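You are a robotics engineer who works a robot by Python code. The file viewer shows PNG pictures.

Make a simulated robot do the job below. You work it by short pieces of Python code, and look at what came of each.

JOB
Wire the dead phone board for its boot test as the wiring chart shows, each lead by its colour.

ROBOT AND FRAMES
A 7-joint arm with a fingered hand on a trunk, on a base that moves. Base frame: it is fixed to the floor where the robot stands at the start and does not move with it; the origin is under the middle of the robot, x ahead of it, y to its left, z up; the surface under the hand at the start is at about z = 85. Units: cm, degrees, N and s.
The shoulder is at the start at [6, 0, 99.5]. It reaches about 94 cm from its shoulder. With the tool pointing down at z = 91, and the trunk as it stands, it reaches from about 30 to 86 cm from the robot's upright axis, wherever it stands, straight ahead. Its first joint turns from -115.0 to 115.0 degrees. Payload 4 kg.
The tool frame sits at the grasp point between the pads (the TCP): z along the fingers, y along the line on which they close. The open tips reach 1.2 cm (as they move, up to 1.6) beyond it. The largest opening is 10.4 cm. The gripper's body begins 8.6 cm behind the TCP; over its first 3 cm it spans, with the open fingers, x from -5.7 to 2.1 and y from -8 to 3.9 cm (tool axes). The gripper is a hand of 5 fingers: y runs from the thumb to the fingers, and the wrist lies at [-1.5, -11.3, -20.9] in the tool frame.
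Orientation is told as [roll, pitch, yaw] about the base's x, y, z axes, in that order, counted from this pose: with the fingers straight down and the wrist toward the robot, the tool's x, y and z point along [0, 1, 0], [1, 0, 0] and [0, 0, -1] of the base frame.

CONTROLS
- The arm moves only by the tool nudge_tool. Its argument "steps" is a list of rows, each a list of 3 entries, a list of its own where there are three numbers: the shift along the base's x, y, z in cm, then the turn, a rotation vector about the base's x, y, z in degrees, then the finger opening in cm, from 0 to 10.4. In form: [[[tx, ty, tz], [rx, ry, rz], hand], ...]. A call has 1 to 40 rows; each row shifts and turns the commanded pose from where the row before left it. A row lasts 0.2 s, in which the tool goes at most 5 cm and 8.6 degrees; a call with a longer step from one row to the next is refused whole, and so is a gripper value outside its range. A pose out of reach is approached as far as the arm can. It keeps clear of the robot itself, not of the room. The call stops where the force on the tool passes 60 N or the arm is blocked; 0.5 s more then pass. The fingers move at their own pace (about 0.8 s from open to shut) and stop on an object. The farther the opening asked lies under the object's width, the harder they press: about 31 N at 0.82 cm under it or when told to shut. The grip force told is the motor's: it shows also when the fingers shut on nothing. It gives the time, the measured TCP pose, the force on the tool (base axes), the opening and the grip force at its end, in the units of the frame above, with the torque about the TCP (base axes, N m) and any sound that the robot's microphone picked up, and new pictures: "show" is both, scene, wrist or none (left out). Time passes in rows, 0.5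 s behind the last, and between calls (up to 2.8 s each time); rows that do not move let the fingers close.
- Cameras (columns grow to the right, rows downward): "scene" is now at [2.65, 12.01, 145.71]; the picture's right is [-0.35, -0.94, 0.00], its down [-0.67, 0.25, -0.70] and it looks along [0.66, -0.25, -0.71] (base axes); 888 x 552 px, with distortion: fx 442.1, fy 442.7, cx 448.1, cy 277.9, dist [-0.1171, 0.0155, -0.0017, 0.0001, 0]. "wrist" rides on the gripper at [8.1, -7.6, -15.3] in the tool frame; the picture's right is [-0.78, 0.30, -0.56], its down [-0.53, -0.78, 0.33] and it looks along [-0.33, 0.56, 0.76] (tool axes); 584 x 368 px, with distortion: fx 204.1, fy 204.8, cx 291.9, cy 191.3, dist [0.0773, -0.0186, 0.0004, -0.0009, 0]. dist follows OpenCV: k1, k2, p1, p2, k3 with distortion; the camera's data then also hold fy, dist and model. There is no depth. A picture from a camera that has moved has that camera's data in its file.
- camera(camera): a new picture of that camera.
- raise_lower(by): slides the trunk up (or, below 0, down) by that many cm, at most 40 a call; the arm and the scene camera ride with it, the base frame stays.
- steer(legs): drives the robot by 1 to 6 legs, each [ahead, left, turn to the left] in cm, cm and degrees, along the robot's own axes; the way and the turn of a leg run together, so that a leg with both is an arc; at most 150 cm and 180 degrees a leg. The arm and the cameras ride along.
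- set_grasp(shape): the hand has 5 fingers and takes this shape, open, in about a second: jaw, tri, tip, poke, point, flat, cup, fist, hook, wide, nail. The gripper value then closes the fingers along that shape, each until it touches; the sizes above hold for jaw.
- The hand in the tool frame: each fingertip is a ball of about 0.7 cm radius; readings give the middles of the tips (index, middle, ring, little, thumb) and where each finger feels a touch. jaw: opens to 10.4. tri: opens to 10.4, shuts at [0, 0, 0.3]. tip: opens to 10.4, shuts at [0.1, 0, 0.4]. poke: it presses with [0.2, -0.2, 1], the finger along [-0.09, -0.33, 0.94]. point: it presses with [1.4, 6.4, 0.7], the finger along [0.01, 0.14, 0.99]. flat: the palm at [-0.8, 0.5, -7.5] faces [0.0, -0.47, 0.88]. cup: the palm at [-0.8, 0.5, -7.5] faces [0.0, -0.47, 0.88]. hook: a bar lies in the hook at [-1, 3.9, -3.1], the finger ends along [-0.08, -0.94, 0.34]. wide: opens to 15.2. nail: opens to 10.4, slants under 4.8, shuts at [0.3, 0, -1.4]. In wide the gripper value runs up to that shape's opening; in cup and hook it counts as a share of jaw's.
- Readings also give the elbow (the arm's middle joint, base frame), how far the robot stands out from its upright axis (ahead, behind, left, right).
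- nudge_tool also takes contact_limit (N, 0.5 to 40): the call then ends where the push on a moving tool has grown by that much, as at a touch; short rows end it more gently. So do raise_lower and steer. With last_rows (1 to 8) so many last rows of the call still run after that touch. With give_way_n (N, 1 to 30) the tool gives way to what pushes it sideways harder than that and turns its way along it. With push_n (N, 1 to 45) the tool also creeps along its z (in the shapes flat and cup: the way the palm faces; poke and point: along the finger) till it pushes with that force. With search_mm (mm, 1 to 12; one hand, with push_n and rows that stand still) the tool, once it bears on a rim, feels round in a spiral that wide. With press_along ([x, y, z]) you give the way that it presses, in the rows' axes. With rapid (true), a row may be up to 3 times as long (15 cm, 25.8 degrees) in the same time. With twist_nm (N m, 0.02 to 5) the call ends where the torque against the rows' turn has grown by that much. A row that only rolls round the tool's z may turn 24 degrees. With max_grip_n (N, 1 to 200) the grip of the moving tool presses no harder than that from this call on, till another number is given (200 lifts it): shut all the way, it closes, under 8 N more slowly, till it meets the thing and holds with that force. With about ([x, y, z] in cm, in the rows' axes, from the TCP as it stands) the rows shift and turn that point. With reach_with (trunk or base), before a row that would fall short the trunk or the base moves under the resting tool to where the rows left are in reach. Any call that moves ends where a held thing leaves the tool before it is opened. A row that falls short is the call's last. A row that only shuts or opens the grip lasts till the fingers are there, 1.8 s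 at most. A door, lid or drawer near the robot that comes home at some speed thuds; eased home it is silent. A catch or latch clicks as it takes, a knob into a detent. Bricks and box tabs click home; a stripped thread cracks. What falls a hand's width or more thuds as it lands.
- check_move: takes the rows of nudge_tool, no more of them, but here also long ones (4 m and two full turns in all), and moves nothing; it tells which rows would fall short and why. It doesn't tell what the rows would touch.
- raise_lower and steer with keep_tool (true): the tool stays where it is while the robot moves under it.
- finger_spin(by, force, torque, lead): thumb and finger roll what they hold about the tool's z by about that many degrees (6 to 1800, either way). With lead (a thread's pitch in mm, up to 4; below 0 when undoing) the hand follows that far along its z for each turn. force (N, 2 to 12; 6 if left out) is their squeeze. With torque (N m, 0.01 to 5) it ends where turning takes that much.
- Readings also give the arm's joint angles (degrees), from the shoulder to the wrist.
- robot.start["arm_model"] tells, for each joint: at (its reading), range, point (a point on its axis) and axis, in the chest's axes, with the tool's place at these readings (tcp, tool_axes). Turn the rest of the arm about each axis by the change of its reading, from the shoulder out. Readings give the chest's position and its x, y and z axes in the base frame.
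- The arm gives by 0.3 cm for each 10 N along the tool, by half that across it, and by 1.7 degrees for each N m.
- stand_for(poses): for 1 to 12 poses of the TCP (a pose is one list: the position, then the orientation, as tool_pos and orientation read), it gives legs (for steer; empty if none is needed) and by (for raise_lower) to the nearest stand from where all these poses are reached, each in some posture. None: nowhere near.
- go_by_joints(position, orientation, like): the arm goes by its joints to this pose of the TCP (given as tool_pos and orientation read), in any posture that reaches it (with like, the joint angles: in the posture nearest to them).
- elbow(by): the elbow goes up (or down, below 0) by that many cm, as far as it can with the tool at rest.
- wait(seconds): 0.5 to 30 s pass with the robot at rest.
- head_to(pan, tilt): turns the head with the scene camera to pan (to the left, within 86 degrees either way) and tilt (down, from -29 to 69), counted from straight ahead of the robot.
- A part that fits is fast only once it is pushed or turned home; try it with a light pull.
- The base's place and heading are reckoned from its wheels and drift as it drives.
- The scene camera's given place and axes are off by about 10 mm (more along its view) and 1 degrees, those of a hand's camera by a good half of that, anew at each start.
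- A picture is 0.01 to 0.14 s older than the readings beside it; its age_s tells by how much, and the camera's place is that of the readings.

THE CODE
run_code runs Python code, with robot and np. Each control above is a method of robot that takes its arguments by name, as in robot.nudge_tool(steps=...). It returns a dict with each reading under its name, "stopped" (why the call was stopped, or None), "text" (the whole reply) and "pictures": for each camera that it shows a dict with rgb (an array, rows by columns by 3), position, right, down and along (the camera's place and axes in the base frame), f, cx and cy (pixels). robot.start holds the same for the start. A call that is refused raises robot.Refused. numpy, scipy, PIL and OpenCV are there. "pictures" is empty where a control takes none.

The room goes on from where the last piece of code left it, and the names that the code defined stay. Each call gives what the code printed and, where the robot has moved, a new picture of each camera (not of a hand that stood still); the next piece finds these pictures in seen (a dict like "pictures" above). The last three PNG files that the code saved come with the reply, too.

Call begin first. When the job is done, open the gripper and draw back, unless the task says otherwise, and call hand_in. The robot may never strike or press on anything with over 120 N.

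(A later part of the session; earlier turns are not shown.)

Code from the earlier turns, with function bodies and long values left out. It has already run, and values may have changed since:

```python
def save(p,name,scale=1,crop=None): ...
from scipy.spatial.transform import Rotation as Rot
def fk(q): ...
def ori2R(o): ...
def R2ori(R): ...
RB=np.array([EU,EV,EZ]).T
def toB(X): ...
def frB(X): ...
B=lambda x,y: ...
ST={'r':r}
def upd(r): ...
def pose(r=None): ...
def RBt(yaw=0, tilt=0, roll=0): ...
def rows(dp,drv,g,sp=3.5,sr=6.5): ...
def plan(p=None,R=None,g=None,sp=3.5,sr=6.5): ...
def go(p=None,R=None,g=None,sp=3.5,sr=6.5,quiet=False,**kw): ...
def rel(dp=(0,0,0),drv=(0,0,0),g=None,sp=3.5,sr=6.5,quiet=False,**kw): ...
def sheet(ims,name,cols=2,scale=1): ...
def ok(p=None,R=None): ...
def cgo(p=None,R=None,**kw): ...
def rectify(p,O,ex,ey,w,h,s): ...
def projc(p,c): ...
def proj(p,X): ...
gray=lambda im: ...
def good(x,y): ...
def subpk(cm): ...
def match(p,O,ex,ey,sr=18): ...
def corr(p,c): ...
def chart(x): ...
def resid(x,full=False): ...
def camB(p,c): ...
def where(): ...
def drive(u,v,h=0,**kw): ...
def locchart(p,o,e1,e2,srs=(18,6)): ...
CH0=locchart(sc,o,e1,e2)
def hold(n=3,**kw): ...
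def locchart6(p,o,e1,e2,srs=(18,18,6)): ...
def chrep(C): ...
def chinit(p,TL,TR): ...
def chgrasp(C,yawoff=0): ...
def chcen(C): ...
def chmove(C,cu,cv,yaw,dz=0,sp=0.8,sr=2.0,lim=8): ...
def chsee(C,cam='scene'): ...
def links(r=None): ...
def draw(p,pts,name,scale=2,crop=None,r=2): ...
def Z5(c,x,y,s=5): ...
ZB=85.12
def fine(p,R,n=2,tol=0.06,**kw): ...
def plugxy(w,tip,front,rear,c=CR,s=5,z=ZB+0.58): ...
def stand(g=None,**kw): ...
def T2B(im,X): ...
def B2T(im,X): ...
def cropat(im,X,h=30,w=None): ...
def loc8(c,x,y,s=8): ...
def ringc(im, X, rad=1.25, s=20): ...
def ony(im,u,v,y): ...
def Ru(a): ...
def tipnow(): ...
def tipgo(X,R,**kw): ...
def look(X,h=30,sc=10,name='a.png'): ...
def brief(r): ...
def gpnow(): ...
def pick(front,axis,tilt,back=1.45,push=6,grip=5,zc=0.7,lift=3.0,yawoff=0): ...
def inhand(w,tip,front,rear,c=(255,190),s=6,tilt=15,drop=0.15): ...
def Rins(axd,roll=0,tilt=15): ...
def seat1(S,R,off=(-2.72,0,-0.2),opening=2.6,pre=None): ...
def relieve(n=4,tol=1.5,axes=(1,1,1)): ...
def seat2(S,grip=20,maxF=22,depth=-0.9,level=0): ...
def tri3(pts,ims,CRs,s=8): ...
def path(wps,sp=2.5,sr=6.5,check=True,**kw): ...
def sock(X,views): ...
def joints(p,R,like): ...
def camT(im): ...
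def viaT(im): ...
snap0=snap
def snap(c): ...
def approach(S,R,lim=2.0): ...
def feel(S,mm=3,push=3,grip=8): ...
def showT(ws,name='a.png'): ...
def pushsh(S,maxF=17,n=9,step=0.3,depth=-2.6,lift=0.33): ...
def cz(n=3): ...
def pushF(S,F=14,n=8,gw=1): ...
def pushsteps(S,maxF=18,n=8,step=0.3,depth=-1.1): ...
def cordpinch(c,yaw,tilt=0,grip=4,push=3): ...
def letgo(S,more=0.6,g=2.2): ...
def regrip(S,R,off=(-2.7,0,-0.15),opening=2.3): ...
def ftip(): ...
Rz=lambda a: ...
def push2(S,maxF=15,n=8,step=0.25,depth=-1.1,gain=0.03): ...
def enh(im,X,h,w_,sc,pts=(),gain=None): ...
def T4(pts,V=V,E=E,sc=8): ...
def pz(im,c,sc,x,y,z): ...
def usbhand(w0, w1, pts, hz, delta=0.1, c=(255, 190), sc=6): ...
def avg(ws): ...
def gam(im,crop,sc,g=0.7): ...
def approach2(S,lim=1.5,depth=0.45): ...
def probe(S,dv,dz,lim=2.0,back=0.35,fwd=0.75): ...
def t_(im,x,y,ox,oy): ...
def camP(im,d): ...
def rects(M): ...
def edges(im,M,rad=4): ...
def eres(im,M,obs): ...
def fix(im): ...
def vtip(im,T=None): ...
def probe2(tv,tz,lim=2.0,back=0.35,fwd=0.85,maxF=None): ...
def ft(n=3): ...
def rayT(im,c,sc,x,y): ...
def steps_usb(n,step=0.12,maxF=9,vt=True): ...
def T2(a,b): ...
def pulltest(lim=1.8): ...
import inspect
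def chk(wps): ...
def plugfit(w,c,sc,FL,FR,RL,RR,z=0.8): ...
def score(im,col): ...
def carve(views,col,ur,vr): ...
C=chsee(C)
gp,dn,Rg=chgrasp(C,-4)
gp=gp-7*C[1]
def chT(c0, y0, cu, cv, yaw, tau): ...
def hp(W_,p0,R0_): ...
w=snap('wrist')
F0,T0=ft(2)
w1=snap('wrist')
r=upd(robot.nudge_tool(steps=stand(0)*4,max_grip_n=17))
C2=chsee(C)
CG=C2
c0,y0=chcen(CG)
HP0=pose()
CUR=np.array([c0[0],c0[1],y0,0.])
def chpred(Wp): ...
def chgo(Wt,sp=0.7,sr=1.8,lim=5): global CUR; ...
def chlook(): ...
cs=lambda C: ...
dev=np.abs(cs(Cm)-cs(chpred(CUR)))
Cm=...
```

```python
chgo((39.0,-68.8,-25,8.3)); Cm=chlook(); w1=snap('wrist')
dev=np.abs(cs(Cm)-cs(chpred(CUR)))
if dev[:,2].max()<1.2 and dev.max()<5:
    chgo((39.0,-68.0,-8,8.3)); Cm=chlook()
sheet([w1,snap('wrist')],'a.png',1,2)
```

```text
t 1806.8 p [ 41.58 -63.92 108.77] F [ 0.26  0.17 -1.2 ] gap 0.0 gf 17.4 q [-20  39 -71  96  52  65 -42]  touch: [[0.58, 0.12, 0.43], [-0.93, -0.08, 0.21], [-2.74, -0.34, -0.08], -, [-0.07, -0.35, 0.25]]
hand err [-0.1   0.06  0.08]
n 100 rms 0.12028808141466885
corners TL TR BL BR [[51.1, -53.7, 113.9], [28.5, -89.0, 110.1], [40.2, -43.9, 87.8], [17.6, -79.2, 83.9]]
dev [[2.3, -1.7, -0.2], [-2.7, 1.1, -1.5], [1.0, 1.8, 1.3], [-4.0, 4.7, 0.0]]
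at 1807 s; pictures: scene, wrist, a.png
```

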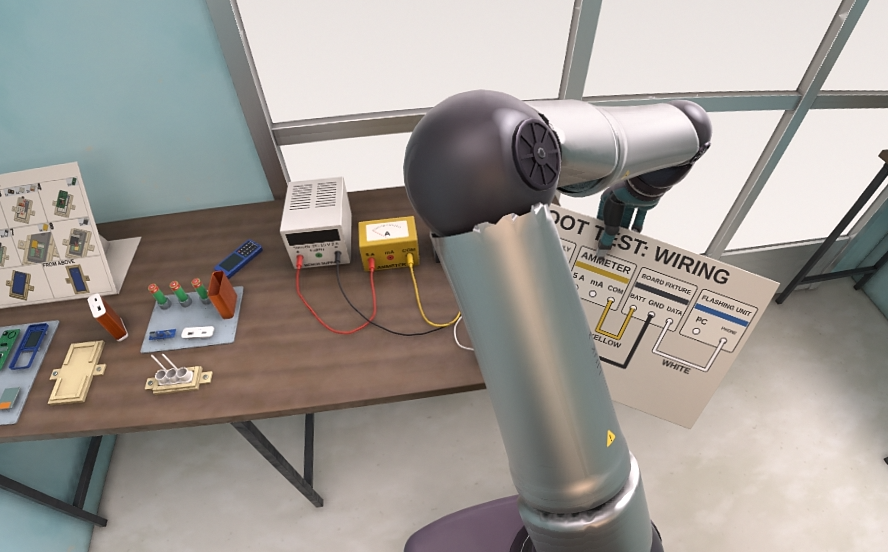

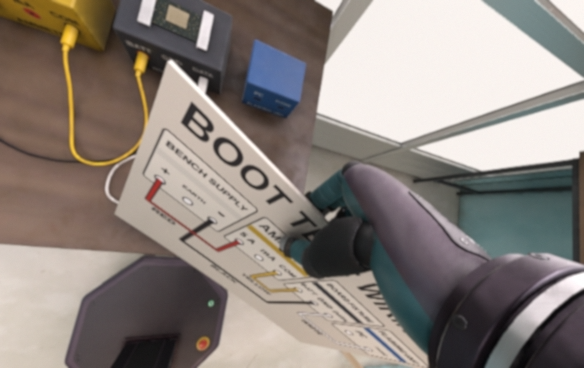

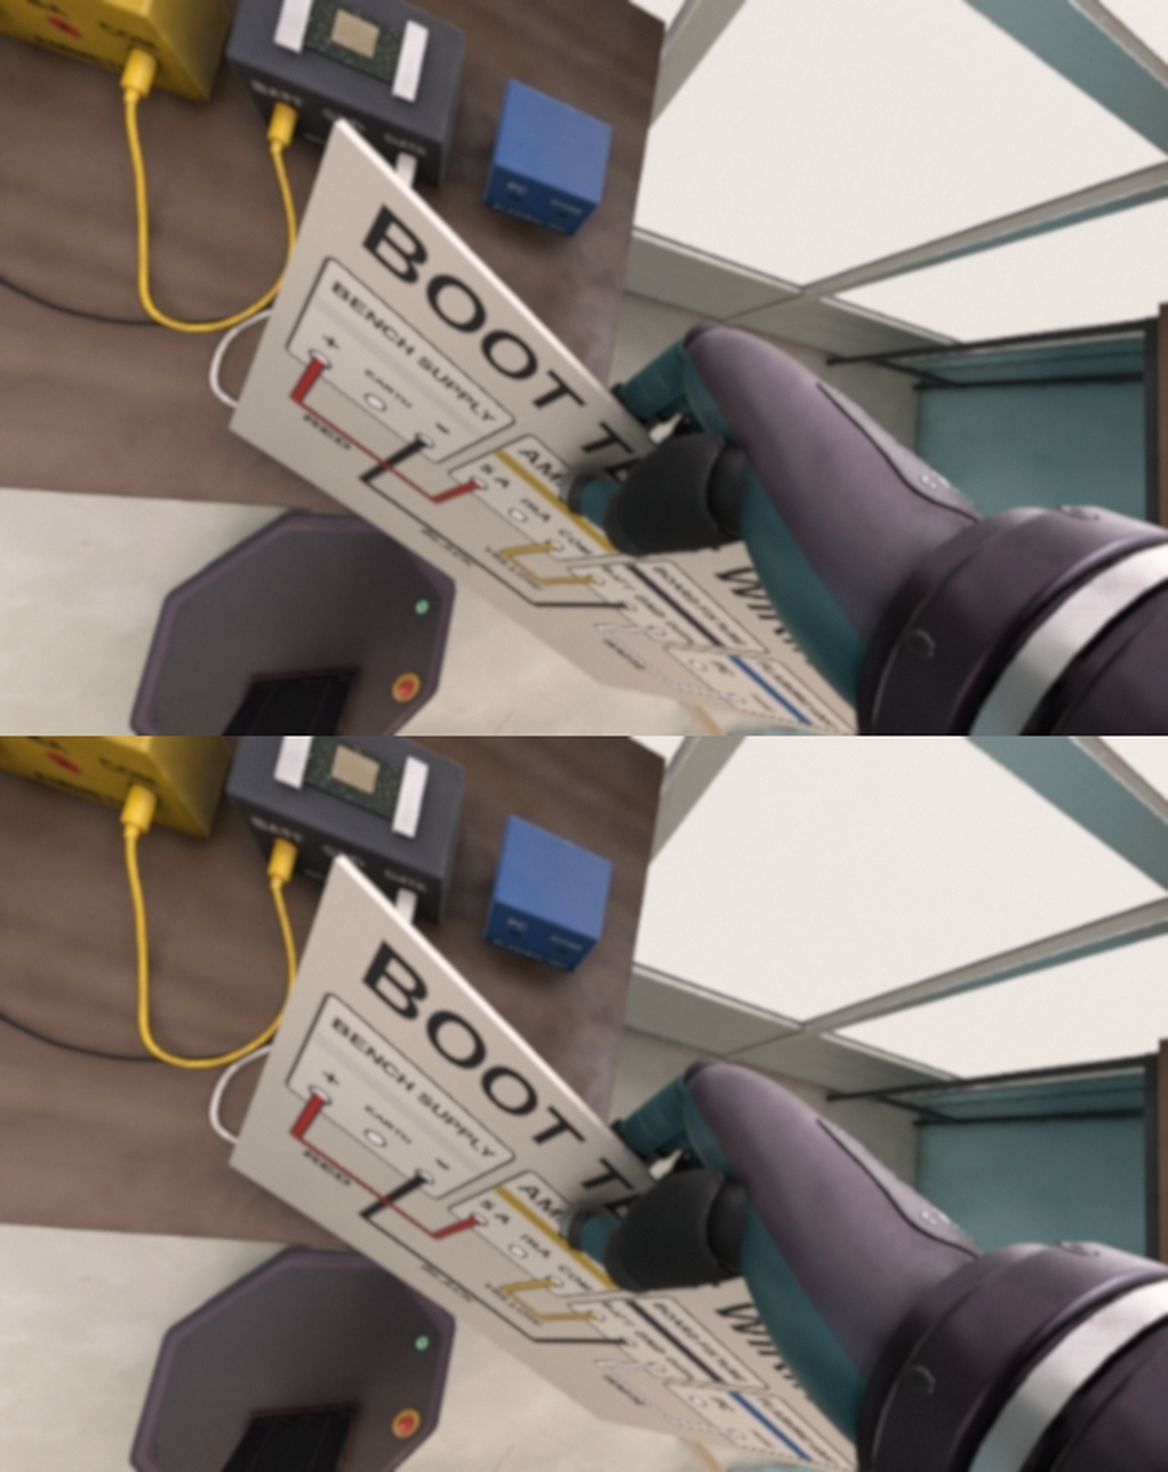

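```python
def chfoot(C,pr=True):
    o,e1,e2=C; e1=e1/np.linalg.norm(e1); e2=e2/np.linalg.norm(e2)
    nb=np.cross(e2,e1); nb*=-np.sign(nb[2])
    up=-np.cos(np.radians(30))*e2-np.sin(np.radians(30))*nb; bk=-np.sin(np.radians(30))*e2+np.cos(np.radians(30))*nb
    FL=o+29.7*e2-0.5*up; d=dict(FL=FL,FR=FL+42*e1,RL=FL+19*bk,RR=FL+19*bk+42*e1,com=FL+21*e1+8.2*bk+7.9*up,cen=FL+21*e1+9.4*bk,up=up)
    if pr:
        for k,v in d.items(): print(k,np.round(v,2),end='  ')
        print('yaw',round(np.degrees(np.arctan2(bk[1],bk[0])),1))
        hz=lambda u,v: FL[2]-(up[0]*(u-FL[0])+up[1]*(v-FL[1]))/up[2]-ZB
        print('clear at', {(u,v):round(hz(u,v),1) for u,v in [(33.5,-75),(40,-75),(34,-55),(41,-45),(46,-53),(47.4,-39),(54,-49),(56.5,-50.6)]})
    return d
chfoot(CG); chfoot(Cm); print(pose()[0],ft(1))
```

```text
FL [ 62.42 -58.64  85.39]  FR [ 20.44 -57.51  85.34]  RL [ 61.91 -77.64  85.48]  RR [ 19.92 -76.5   85.43]  com [ 41.2  -66.23  93.3 ]  cen [ 41.17 -67.47  85.41]  up [-0.    0.01  1.  ]  yaw -91.6
clear at {(33.5, -75): np.float64(0.3), (40, -75): np.float64(0.3), (34, -55): np.float64(0.2), (41, -45): np.float64(0.2), (46, -53): np.float64(0.2), (47.4, -39): np.float64(0.2), (54, -49): np.float64(0.2), (56.5, -50.6): np.float64(0.2)}
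FL [ 40.36 -43.99  87.5 ]  FR [ 17.79 -79.21  83.69]  RL [ 56.33 -54.27  87.88]  RR [ 33.76 -89.49  84.07]  com [ 35.45 -66.55  93.63]  cen [ 36.98 -66.69  85.79]  up [-0.07 -0.07  1.  ]  yaw -32.8
clear at {(33.5, -75): np.float64(-0.1), (40, -75): np.float64(0.3), (34, -55): np.float64(1.2), (41, -45): np.float64(2.4), (46, -53): np.float64(2.2), (47.4, -39): np.float64(3.2), (54, -49): np.float64(3.0), (56.5, -50.6): np.float64(3.0)}
[ 41.58 -63.92 108.77] (array([-0.1 ,  0.2 , -1.87]), array([-0.71, -1.22, -5.  ]))
at 1807 s; pictures: scene, wrist
```

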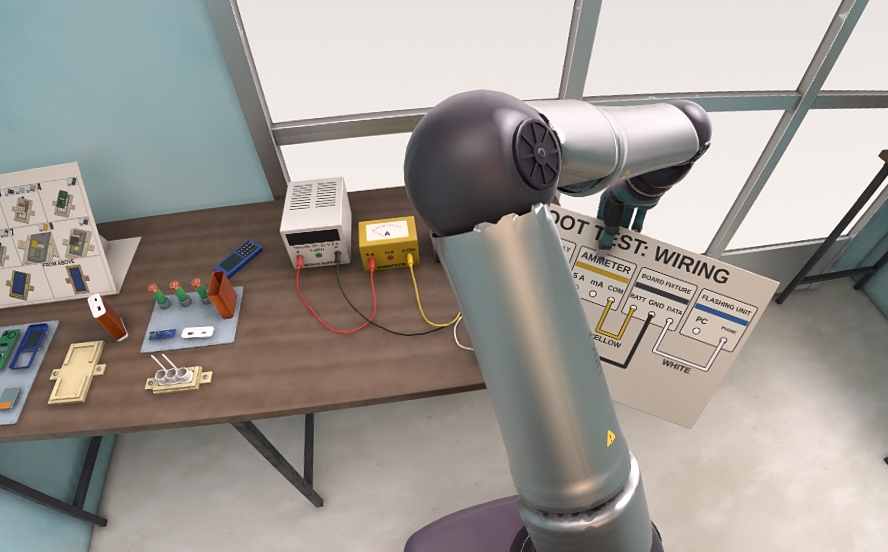

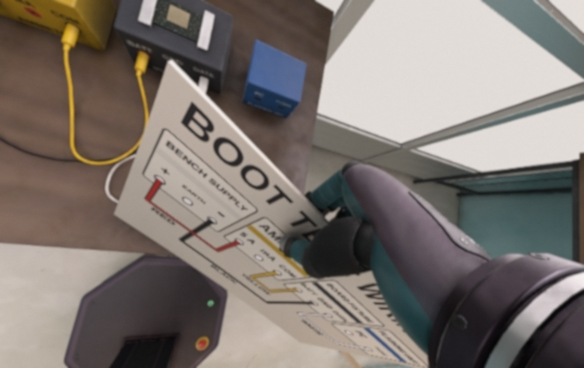

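```python
def inpinch(C):
    p,R=pose(); o,e1,e2=C; nb=np.cross(e2,e1); nb*=-np.sign(nb[2])
    M=np.array([e1,e2,nb]); Rr=R.T@np.array([-e1,nb,e2]).T
    print('pinch on board',M@(p-o),'rot in hand',Rot.from_matrix(Rr).as_rotvec(degrees=True))
inpinch(Cm)
def chlook2():
    global CL,HL
    p,R=pose(); D=R@HL[1].T; Cp=(p+D@(CL[0]-HL[0]),D@CL[1],D@CL[2])
    im=snap('scene'); CL=locchart6(im,*Cp); HL=(p,R); inpinch(CL); return chfoot(CL)
CL=Cm; HL=pose()
chgo((40.2,-67.8,-12,8.3)); d=chlook2()
```

```text
pinch on board [14.14  4.65 -0.33] rot in hand [5.7  5.13 9.63]
t 1809.4 p [ 41.67 -61.68 108.77] F [ 0.34 -0.12 -1.8 ] gap 0.0 gf 17.3 q [-23  36 -69  98  50  64 -51]  touch: [[0.21, 0.08, 0.38], [-0.83, 0.07, 0.25], [-2.63, -0.34, -0.1], -, [-0.18, -0.23, 0.3]]
hand err [0.01 0.07 0.09]
n 91 rms 0.08451388376613601
pinch on board [13.8   4.59 -0.25] rot in hand [ 4.24  6.53 10.9 ]
FL [ 37.01 -43.24  86.79]  FR [ 21.69 -82.22  83.66]  RL [ 54.64 -50.25  87.86]  RR [ 39.32 -89.23  84.73]  com [ 36.33 -66.14  93.55]  cen [ 38.07 -66.2   85.75]  up [-0.08 -0.05  1.  ]  yaw -21.7
clear at {(33.5, -75): np.float64(-0.2), (40, -75): np.float64(0.4), (34, -55): np.float64(0.9), (41, -45): np.float64(1.9), (46, -53): np.float64(1.9), (47.4, -39): np.float64(2.7), (54, -49): np.float64(2.7), (56.5, -50.6): np.float64(2.9)}
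at 1809 s; pictures: scene, wrist
```

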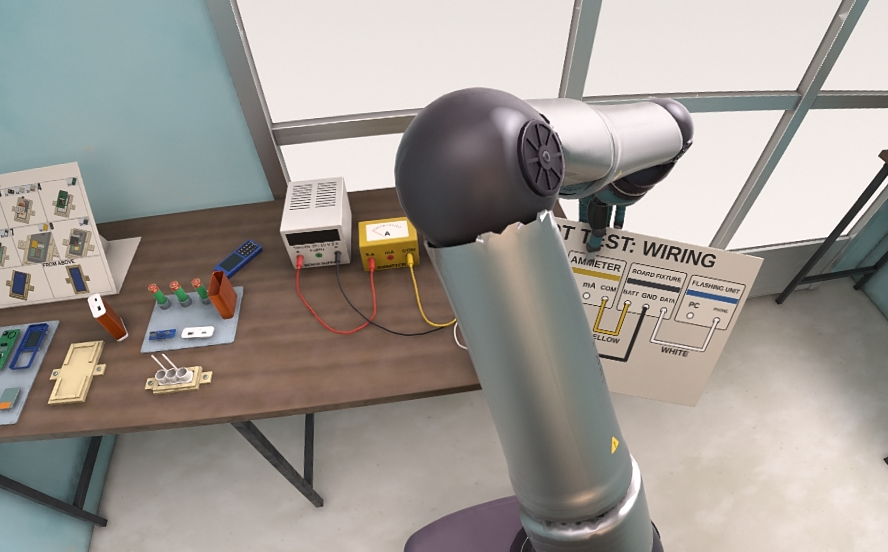

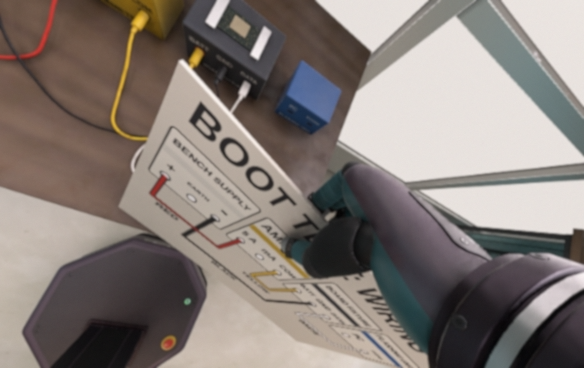

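```python
chgo((41.2,-60,4,8.3)); d=chlook2()
```

```text
t 1813.4 p [ 40.84 -52.7  108.48] F [-0.03 -1.04 -1.7 ] gap 0.0 gf 16.6 q [-40  31 -72 104  45  59 -54]  touch: [[0.61, 0.14, 0.38], [-0.95, -0.09, 0.32], [-2.63, -0.39, -0.05], -, [-0.09, -0.27, 0.3]]
hand err [ 0.01  0.17 -0.05]
n 83 rms 0.07948603681020645
pinch on board [13.81  4.63 -0.24] rot in hand [2.94 4.79 9.25]
FL [ 31.43 -37.79  85.4 ]  FR [ 28.94 -79.7   84.45]  RL [ 50.32 -38.95  87.12]  RR [ 47.82 -80.87  86.16]  com [ 37.61 -59.39  93.53]  cen [ 39.53 -59.32  85.77]  up [-0.09 -0.02  1.  ]  yaw -3.5
clear at {(33.5, -75): np.float64(-0.2), (40, -75): np.float64(0.4), (34, -55): np.float64(0.2), (41, -45): np.float64(1.0), (46, -53): np.float64(1.4), (47.4, -39): np.float64(1.7), (54, -49): np.float64(2.2), (56.5, -50.6): np.float64(2.4)}
at 1813 s; pictures: scene, wrist
```

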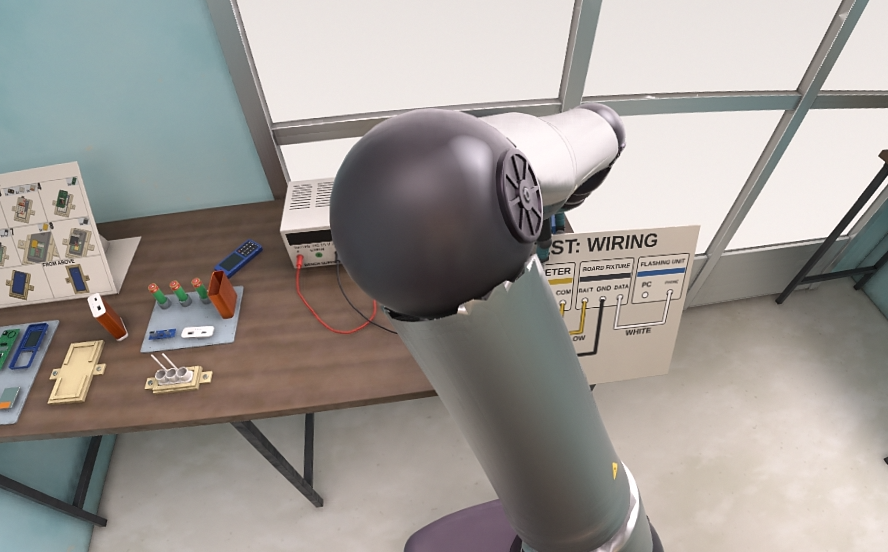

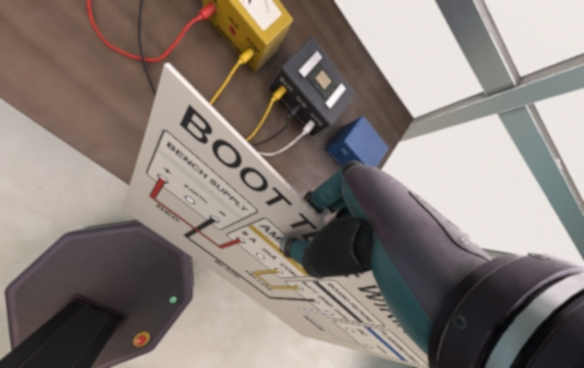

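```python
rel([0,0,0.3],sp=0.15,quiet=True)
chgo((41.4,-46,6,8.3),sp=0.7); d=chlook2()
```

```text
t 1820.9 p [ 40.71 -38.41 108.89] F [-0.08  0.7  -1.7 ] gap 0.0 gf 16.8 q [-65  32 -77 106  43  57 -35]  touch: [[0.77, -0.05, 0.34], [-1.09, -0.07, 0.2], [-2.69, -0.29, -0.07], -, [0.01, -0.33, 0.25]]
hand err [-0.08  0.35  0.4 ]
n 90 rms 0.09956203271101545
pinch on board [14.03  4.43 -0.06] rot in hand [1.73 3.16 5.58]
FL [ 30.04 -24.52  85.39]  FR [ 31.75 -66.48  84.84]  RL [ 48.92 -23.78  87.45]  RR [ 50.63 -65.74  86.91]  com [ 38.19 -45.32  93.86]  cen [ 40.24 -45.14  86.14]  up [-0.11 -0.02  0.99]  yaw 2.3
clear at {(33.5, -75): np.float64(-0.2), (40, -75): np.float64(0.5), (34, -55): np.float64(0.2), (41, -45): np.float64(1.1), (46, -53): np.float64(1.5), (47.4, -39): np.float64(1.9), (54, -49): np.float64(2.4), (56.5, -50.6): np.float64(2.7)}
at 1821 s; pictures: scene, wrist
```

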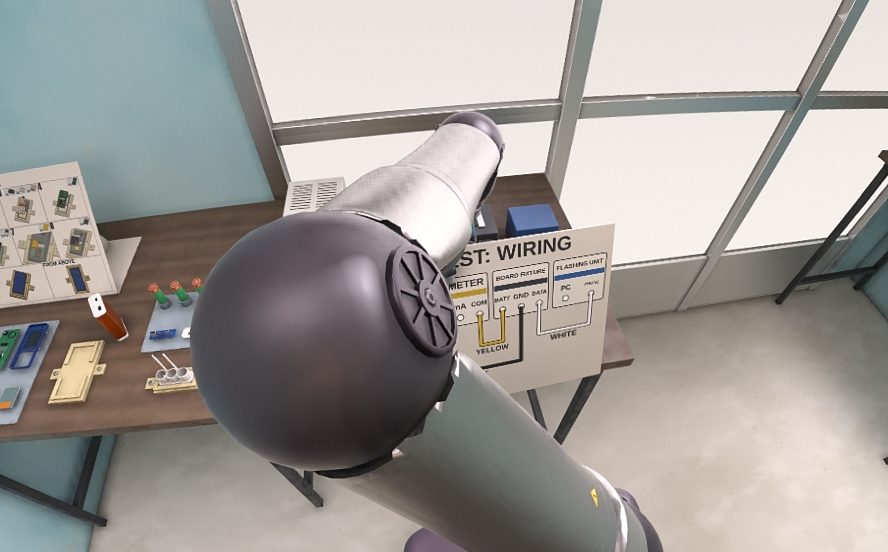

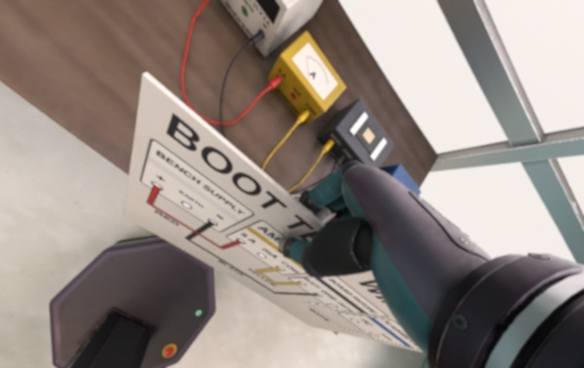

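```python
chgo((41.5,-34,4,8.3),sp=0.7); d=chlook2()
w1=snap('wrist')
if d['com'][0]>36.5 and abs(np.degrees(np.arccos(d['up'][2]))-6)<3:
    chgo((41.7,-23,3,8.3),sp=0.7); d=chlook2()
print(links()[3])
```

```text
t 1827.1 p [ 41.1  -26.96 108.87] F [ 0.04  0.22 -2.  ] gap 0.0 gf 17.4 q [-76  39 -77 100  45  59 -19]  touch: [[0.93, -0.05, 0.42], [-1.19, -0.16, 0.3], [-2.67, -0.28, -0.06], [-4.24, -0.29, -1.28], [0.01, -0.43, 0.29]]
hand err [-0.04 -0.1   0.37]
n 118 rms 0.1523888817675295
pinch on board [14.28  4.43  0.27] rot in hand [1.07 1.05 3.81]
FL [ 30.39 -13.29  85.11]  FR [ 32.8  -55.22  85.1 ]  RL [ 49.2  -12.21  87.56]  RR [ 51.61 -54.14  87.55]  com [ 38.69 -33.85  94.  ]  cen [ 40.9  -33.72  86.32]  up [-0.13 -0.01  0.99]  yaw 3.3
clear at {(33.5, -75): np.float64(-0.1), (40, -75): np.float64(0.8), (34, -55): np.float64(0.1), (41, -45): np.float64(1.1), (46, -53): np.float64(1.7), (47.4, -39): np.float64(2.0), (54, -49): np.float64(2.8), (56.5, -50.6): np.float64(3.1)}
t 1832.0 p [ 41.38 -15.68 108.93] F [ 1.59  0.63 -2.4 ] gap 0.0 gf 16.9 q [-80  47 -74  88  47  64  -4]  touch: [[0.6, -0.11, 0.42], [-1.04, -0.18, 0.34], [-2.67, -0.39, -0.03], -, [0.0, -0.35, 0.35]]
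hand err [-0.08  0.23  0.41]
n 121 rms 0.18361281709693486
pinch on board [14.05  4.47  0.3 ] rot in hand [-0.64  0.25  3.73]
FL [31.5  -2.35 84.81]  FR [ 33.49 -44.3   85.22]  RL [50.24 -1.43 87.79]  RR [ 52.23 -43.38  88.21]  com [ 39.34 -22.91  94.1 ]  cen [ 41.77 -22.87  86.49]  up [-0.16  0.    0.99]  yaw 2.8
clear at {(33.5, -75): np.float64(0.2), (40, -75): np.float64(1.2), (34, -55): np.float64(0.2), (41, -45): np.float64(1.3), (46, -53): np.float64(2.1), (47.4, -39): np.float64(2.3), (54, -49): np.float64(3.4), (56.5, -50.6): np.float64(3.8)}
[  4.33 -19.5  139.14]
at 1832 s; pictures: scene, wrist
```

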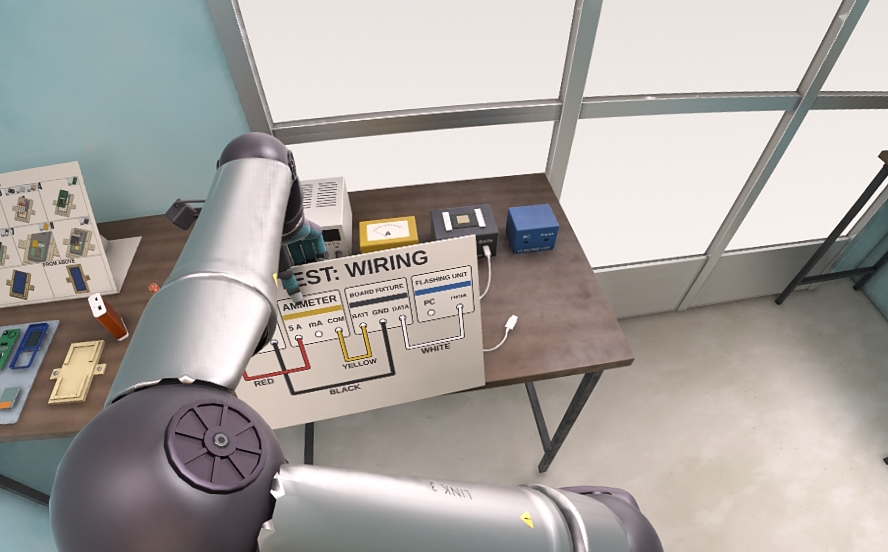

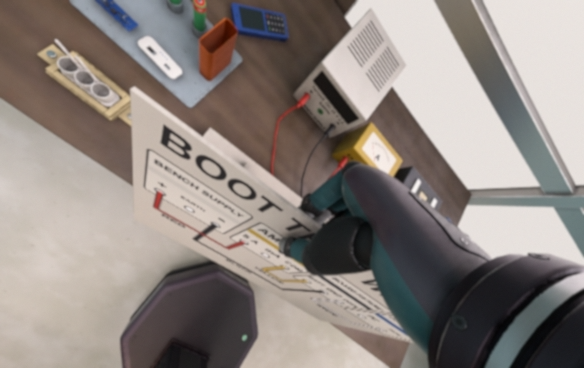

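```python
s=snap('scene'); w=snap('wrist')
st0=robot.start['pictures']['scene']
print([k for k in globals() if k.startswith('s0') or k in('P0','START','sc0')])
save(st0,'a.png',1.8); save(s,'b.png',1.8); save(w,'c.png',2.5)
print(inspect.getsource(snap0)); chfoot(CH0)
```

```text
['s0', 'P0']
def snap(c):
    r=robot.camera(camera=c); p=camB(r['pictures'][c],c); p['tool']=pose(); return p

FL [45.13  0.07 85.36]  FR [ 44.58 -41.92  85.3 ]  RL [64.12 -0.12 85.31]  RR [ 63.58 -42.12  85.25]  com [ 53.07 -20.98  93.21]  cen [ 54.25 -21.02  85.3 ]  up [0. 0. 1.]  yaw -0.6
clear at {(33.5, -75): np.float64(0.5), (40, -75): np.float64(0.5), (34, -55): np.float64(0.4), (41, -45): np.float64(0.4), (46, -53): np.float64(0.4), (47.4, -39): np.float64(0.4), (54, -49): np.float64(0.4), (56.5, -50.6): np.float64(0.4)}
at 1832 s; pictures: a.png, b.png, c.png
```

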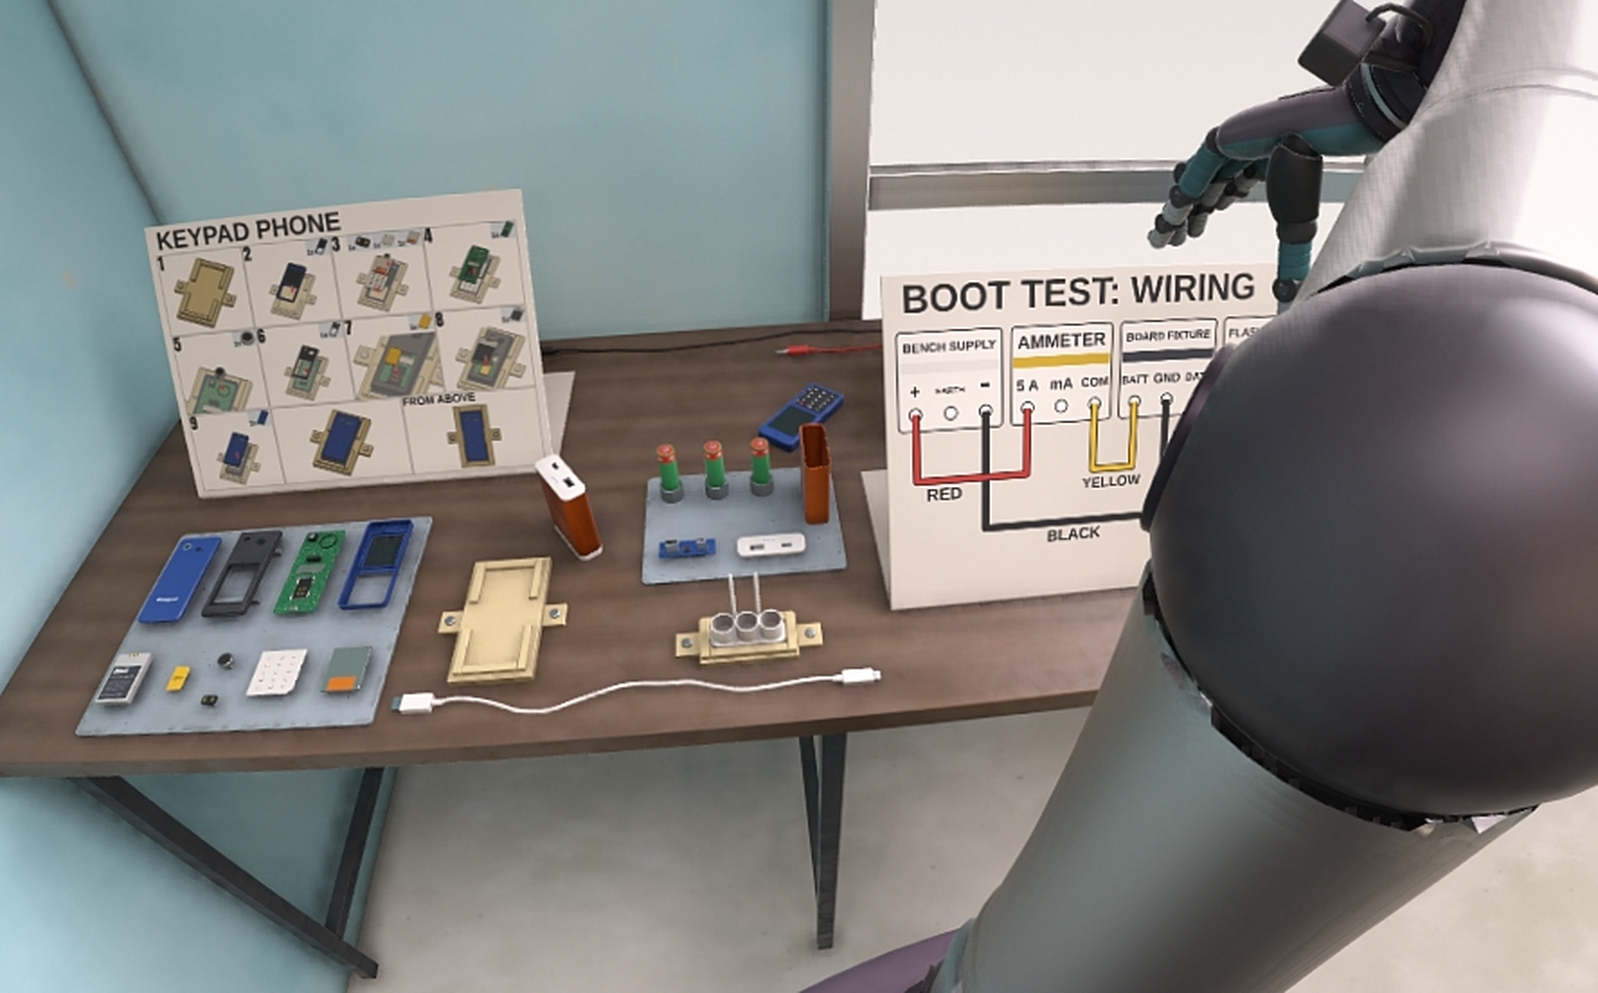

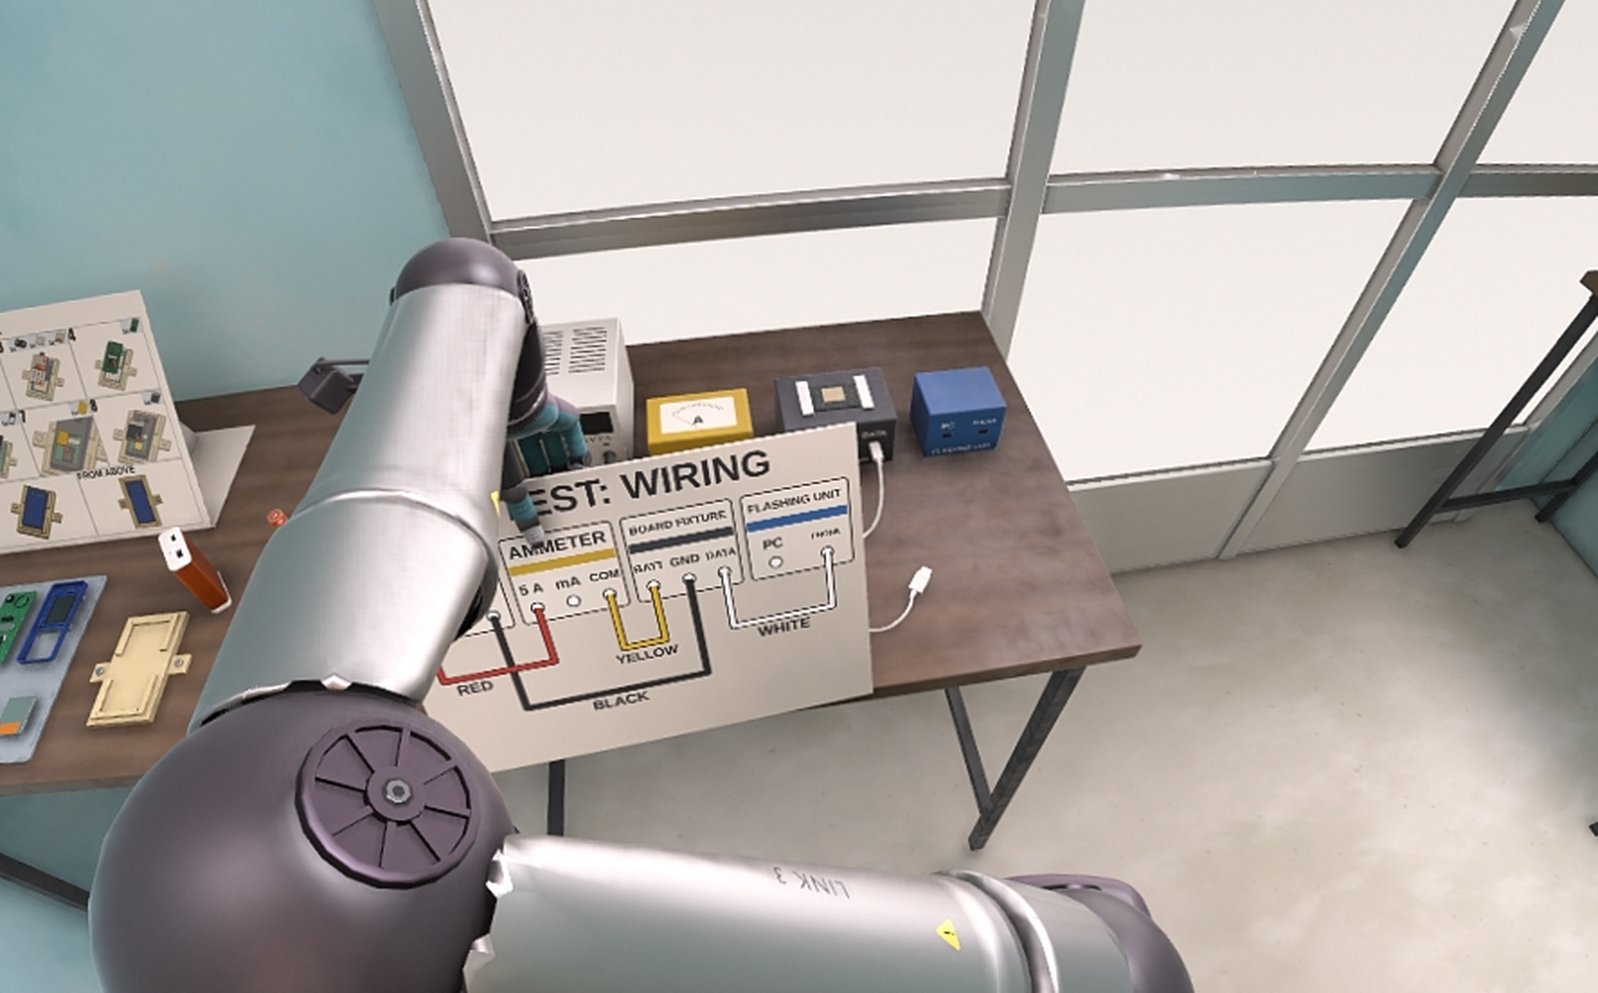

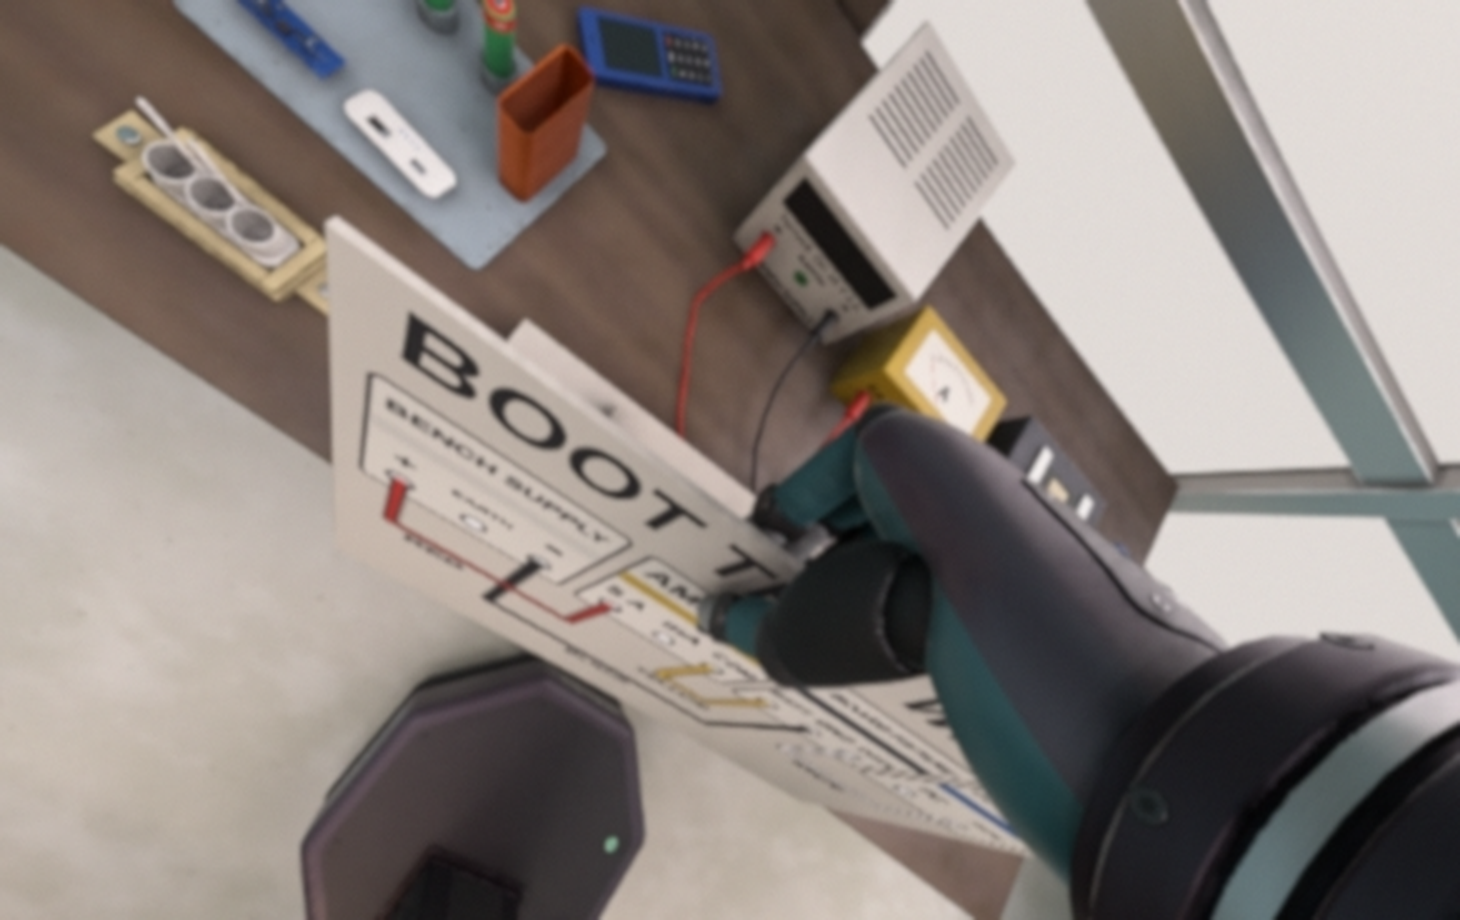

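```python
sb=camB(st0,'scene')
f0=lambda x,y,z=ZB: pz(sb,(0,0),1.8,x,y,z)
print('start: mat RF',f0(846,569),'chart FL',f0(892,608),'chart RL',f0(862,471,ZB+.3),'jig1 screw R',f0(555,613,ZB+.6),'L',f0(450,622,ZB+.6),'jig2 screw L',f0(687,643,ZB+.6),'R',f0(811,633,ZB+.6),'edge',f0(1090,692))
print('now scene: jig1 screw R',pz(s,(0,0),1.8,179,663,ZB+.6),pz(s,(0,0),1.8,101,672,ZB+.6))
print('now wrist: mat RF',pz(w,(0,0),2.5,476,269,ZB),'mat RB',pz(w,(0,0),2.5,606,150,ZB),'jig2 L',pz(w,(0,0),2.5,128,135,ZB+.6),'R',pz(w,(0,0),2.5,328,291,ZB+.6),'chart RL',pz(w,(0,0),2.5,526,319,88.0))
```

```text
start: mat RF [50.33  3.25 85.12] chart FL [45.08 -0.36 85.12] chart RL [63.81 -0.45 85.42] jig1 screw R [47.44 31.11 85.72] L [47.32 41.07 85.72] jig2 screw L [42.79 18.74 85.72] R [42.68  7.55 85.72] edge [ 33.91 -15.87  85.12]
now scene: jig1 screw R [48.93 31.49 85.72] [49.04 41.33 85.72]
now wrist: mat RF [51.63  3.7  85.12] mat RB [66.21  3.28 85.12] jig2 L [44.28 19.22 85.72] R [44.01  8.08 85.72] chart RL [50.39 -1.22 88.  ]
at 1832 s; pictures: none, as the robot has not moved
```

```python
rel([0,3.3,0],[0,0,-3.5],sp=0.5,sr=1,contact_limit=5); d=chlook2()
rel([6,0,0.05],[0,1.5,0],sp=0.5,sr=1,contact_limit=4); d=chlook2()
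w=snap('wrist'); save(w,'a.png',2.5)
```

```text
t 1833.9 p [ 41.51 -12.43 108.95] F [-0.82 -0.01 -2.  ] gap 0.0 gf 17.5 q [-81  50 -74  84  48  67   4]  touch: [[0.58, -0.1, 0.38], [-1.09, -0.2, 0.29], [-2.63, -0.26, -0.04], -, [-0.14, -0.4, 0.37]]
n 123 rms 0.1877543036177652
pinch on board [14.25  4.42  0.51] rot in hand [-1.7   0.19  3.35]
FL [32.6   1.78 84.77]  FR [ 32.17 -40.22  84.97]  RL [51.32  1.6  88.07]  RR [ 50.88 -40.39  88.27]  com [ 39.1  -19.24  94.07]  cen [ 41.65 -19.31  86.5 ]  up [-0.17  0.01  0.98]  yaw -0.5
clear at {(33.5, -75): np.float64(0.3), (40, -75): np.float64(1.5), (34, -55): np.float64(0.3), (41, -45): np.float64(1.4), (46, -53): np.float64(2.4), (47.4, -39): np.float64(2.5), (54, -49): np.float64(3.8), (56.5, -50.6): np.float64(4.2)}
t 1837.0 p [ 47.47 -12.44 108.92] F [-0.35 -0.61 -2.1 ] gap 0.0 gf 17.0 q [-68  54 -69  71  49  71   4]  touch: [[0.86, -0.01, 0.37], [-1.07, -0.24, 0.3], [-2.75, -0.43, -0.11], -, [0.0, -0.32, 0.38]]
n 112 rms 0.1601541821492834
pinch on board [14.27  4.44  0.29] rot in hand [2.74 3.41 6.89]
FL [37.65  3.12 85.96]  FR [ 33.76 -38.7   85.35]  RL [56.52  1.34 87.37]  RR [ 52.62 -40.48  86.76]  com [ 43.25 -18.62  94.14]  cen [ 45.04 -18.67  86.36]  up [-0.08 -0.01  1.  ]  yaw -5.4
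clear at {(33.5, -75): np.float64(-0.1), (40, -75): np.float64(0.4), (34, -55): np.float64(0.1), (41, -45): np.float64(0.7), (46, -53): np.float64(1.1), (47.4, -39): np.float64(1.3), (54, -49): np.float64(1.7), (56.5, -50.6): np.float64(1.9)}
at 1837 s; pictures: scene, wrist, a.png
```

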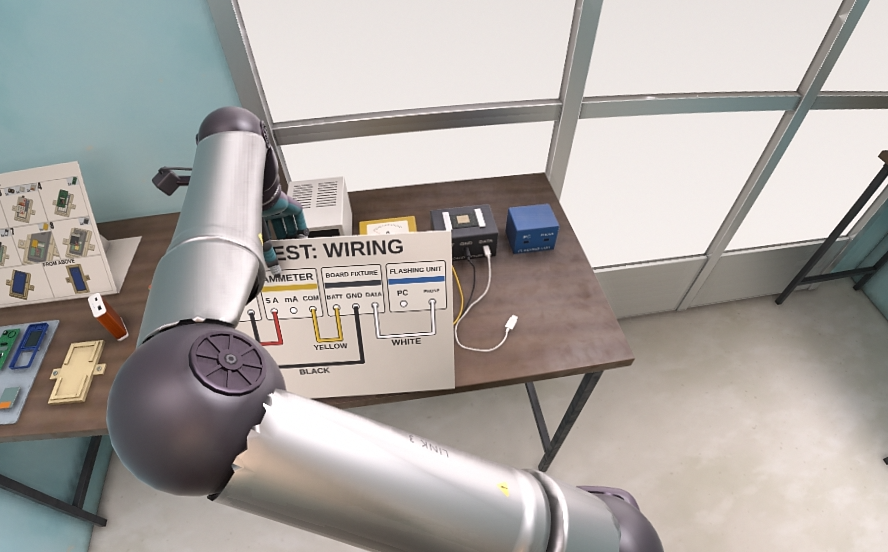

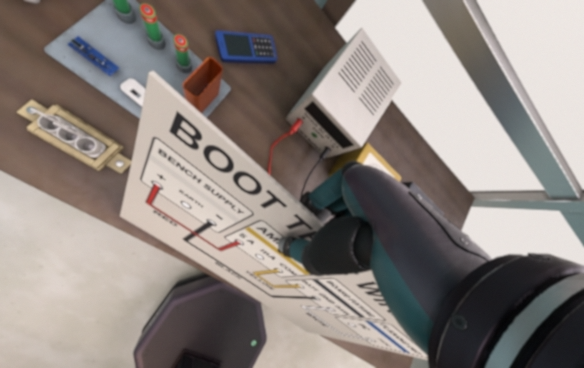

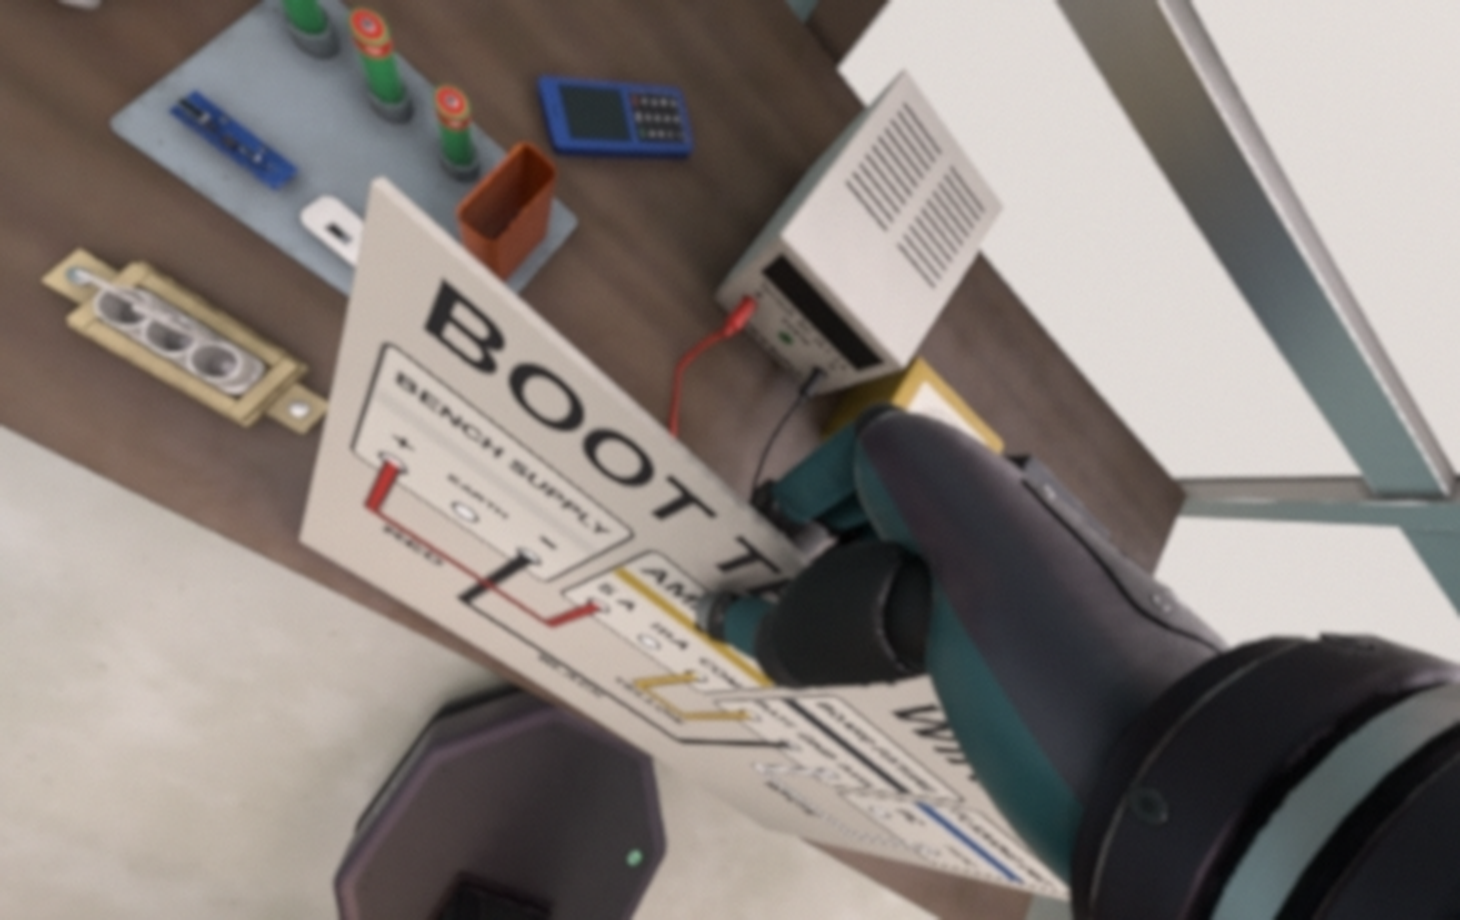

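```python
for i in range(8):
    r=rel([0.25,-0.12,-0.18],[0.0,0.6,0],sp=0.2,quiet=True); F=toB(upd(robot.nudge_tool(steps=stand()*2))['mean force']); print(pose()[0],F)
    if F[2]>-0.3: break
d=chlook2()
rel(g=1.5,quiet=True); rel(g=4,quiet=True); brief(ST['r'])
CL=locchart6(snap('scene'),*CL); d=chfoot(CL)
```

```text
[ 47.71 -12.58 108.86] [ 0.28  0.43 -1.65]
[ 48.06 -12.69 108.47] [-0.23  0.47 -1.44]
[ 48.32 -12.86 108.38] [-0.02  0.42 -1.73]
[ 48.56 -13.   108.32] [-0.51  0.39 -1.19]
[ 48.87 -12.96 108.05] [-0.13  1.26 -0.67]
[ 49.09 -13.15 107.93] [-0.44  2.19  2.35]
n 102 rms 0.15115801367515597
pinch on board [14.34  4.42  0.24] rot in hand [1.08 2.47 8.18]
FL [38.55  2.09 85.02]  FR [ 34.13 -39.68  85.52]  RL [57.43  0.1  85.68]  RR [ 53.01 -41.67  86.18]  com [ 44.22 -19.53  93.45]  cen [ 45.68 -19.78  85.6 ]  up [-0.03  0.02  1.  ]  yaw -6.0
clear at {(33.5, -75): np.float64(0.9), (40, -75): np.float64(1.2), (34, -55): np.float64(0.6), (41, -45): np.float64(0.7), (46, -53): np.float64(1.0), (47.4, -39): np.float64(0.8), (54, -49): np.float64(1.2), (56.5, -50.6): np.float64(1.3)}
t 1847.8 p [ 49.01 -13.1  107.99] F [0.12 0.03 0.  ] gap 3.84 gf 0.0 q [-62  57 -67  65  50  76   4] 
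n 102 rms 0.1474949819967439
FL [38.64  2.2  85.02]  FR [ 34.12 -39.55  85.58]  RL [57.52  0.16 85.67]  RR [ 52.99 -41.59  86.24]  com [ 44.27 -19.42  93.48]  cen [ 45.72 -19.68  85.63]  up [-0.03  0.02  1.  ]  yaw -6.2
clear at {(33.5, -75): np.float64(1.1), (40, -75): np.float64(1.3), (34, -55): np.float64(0.7), (41, -45): np.float64(0.8), (46, -53): np.float64(1.1), (47.4, -39): np.float64(0.9), (54, -49): np.float64(1.3), (56.5, -50.6): np.float64(1.4)}
at 1848 s; pictures: scene, wrist
```

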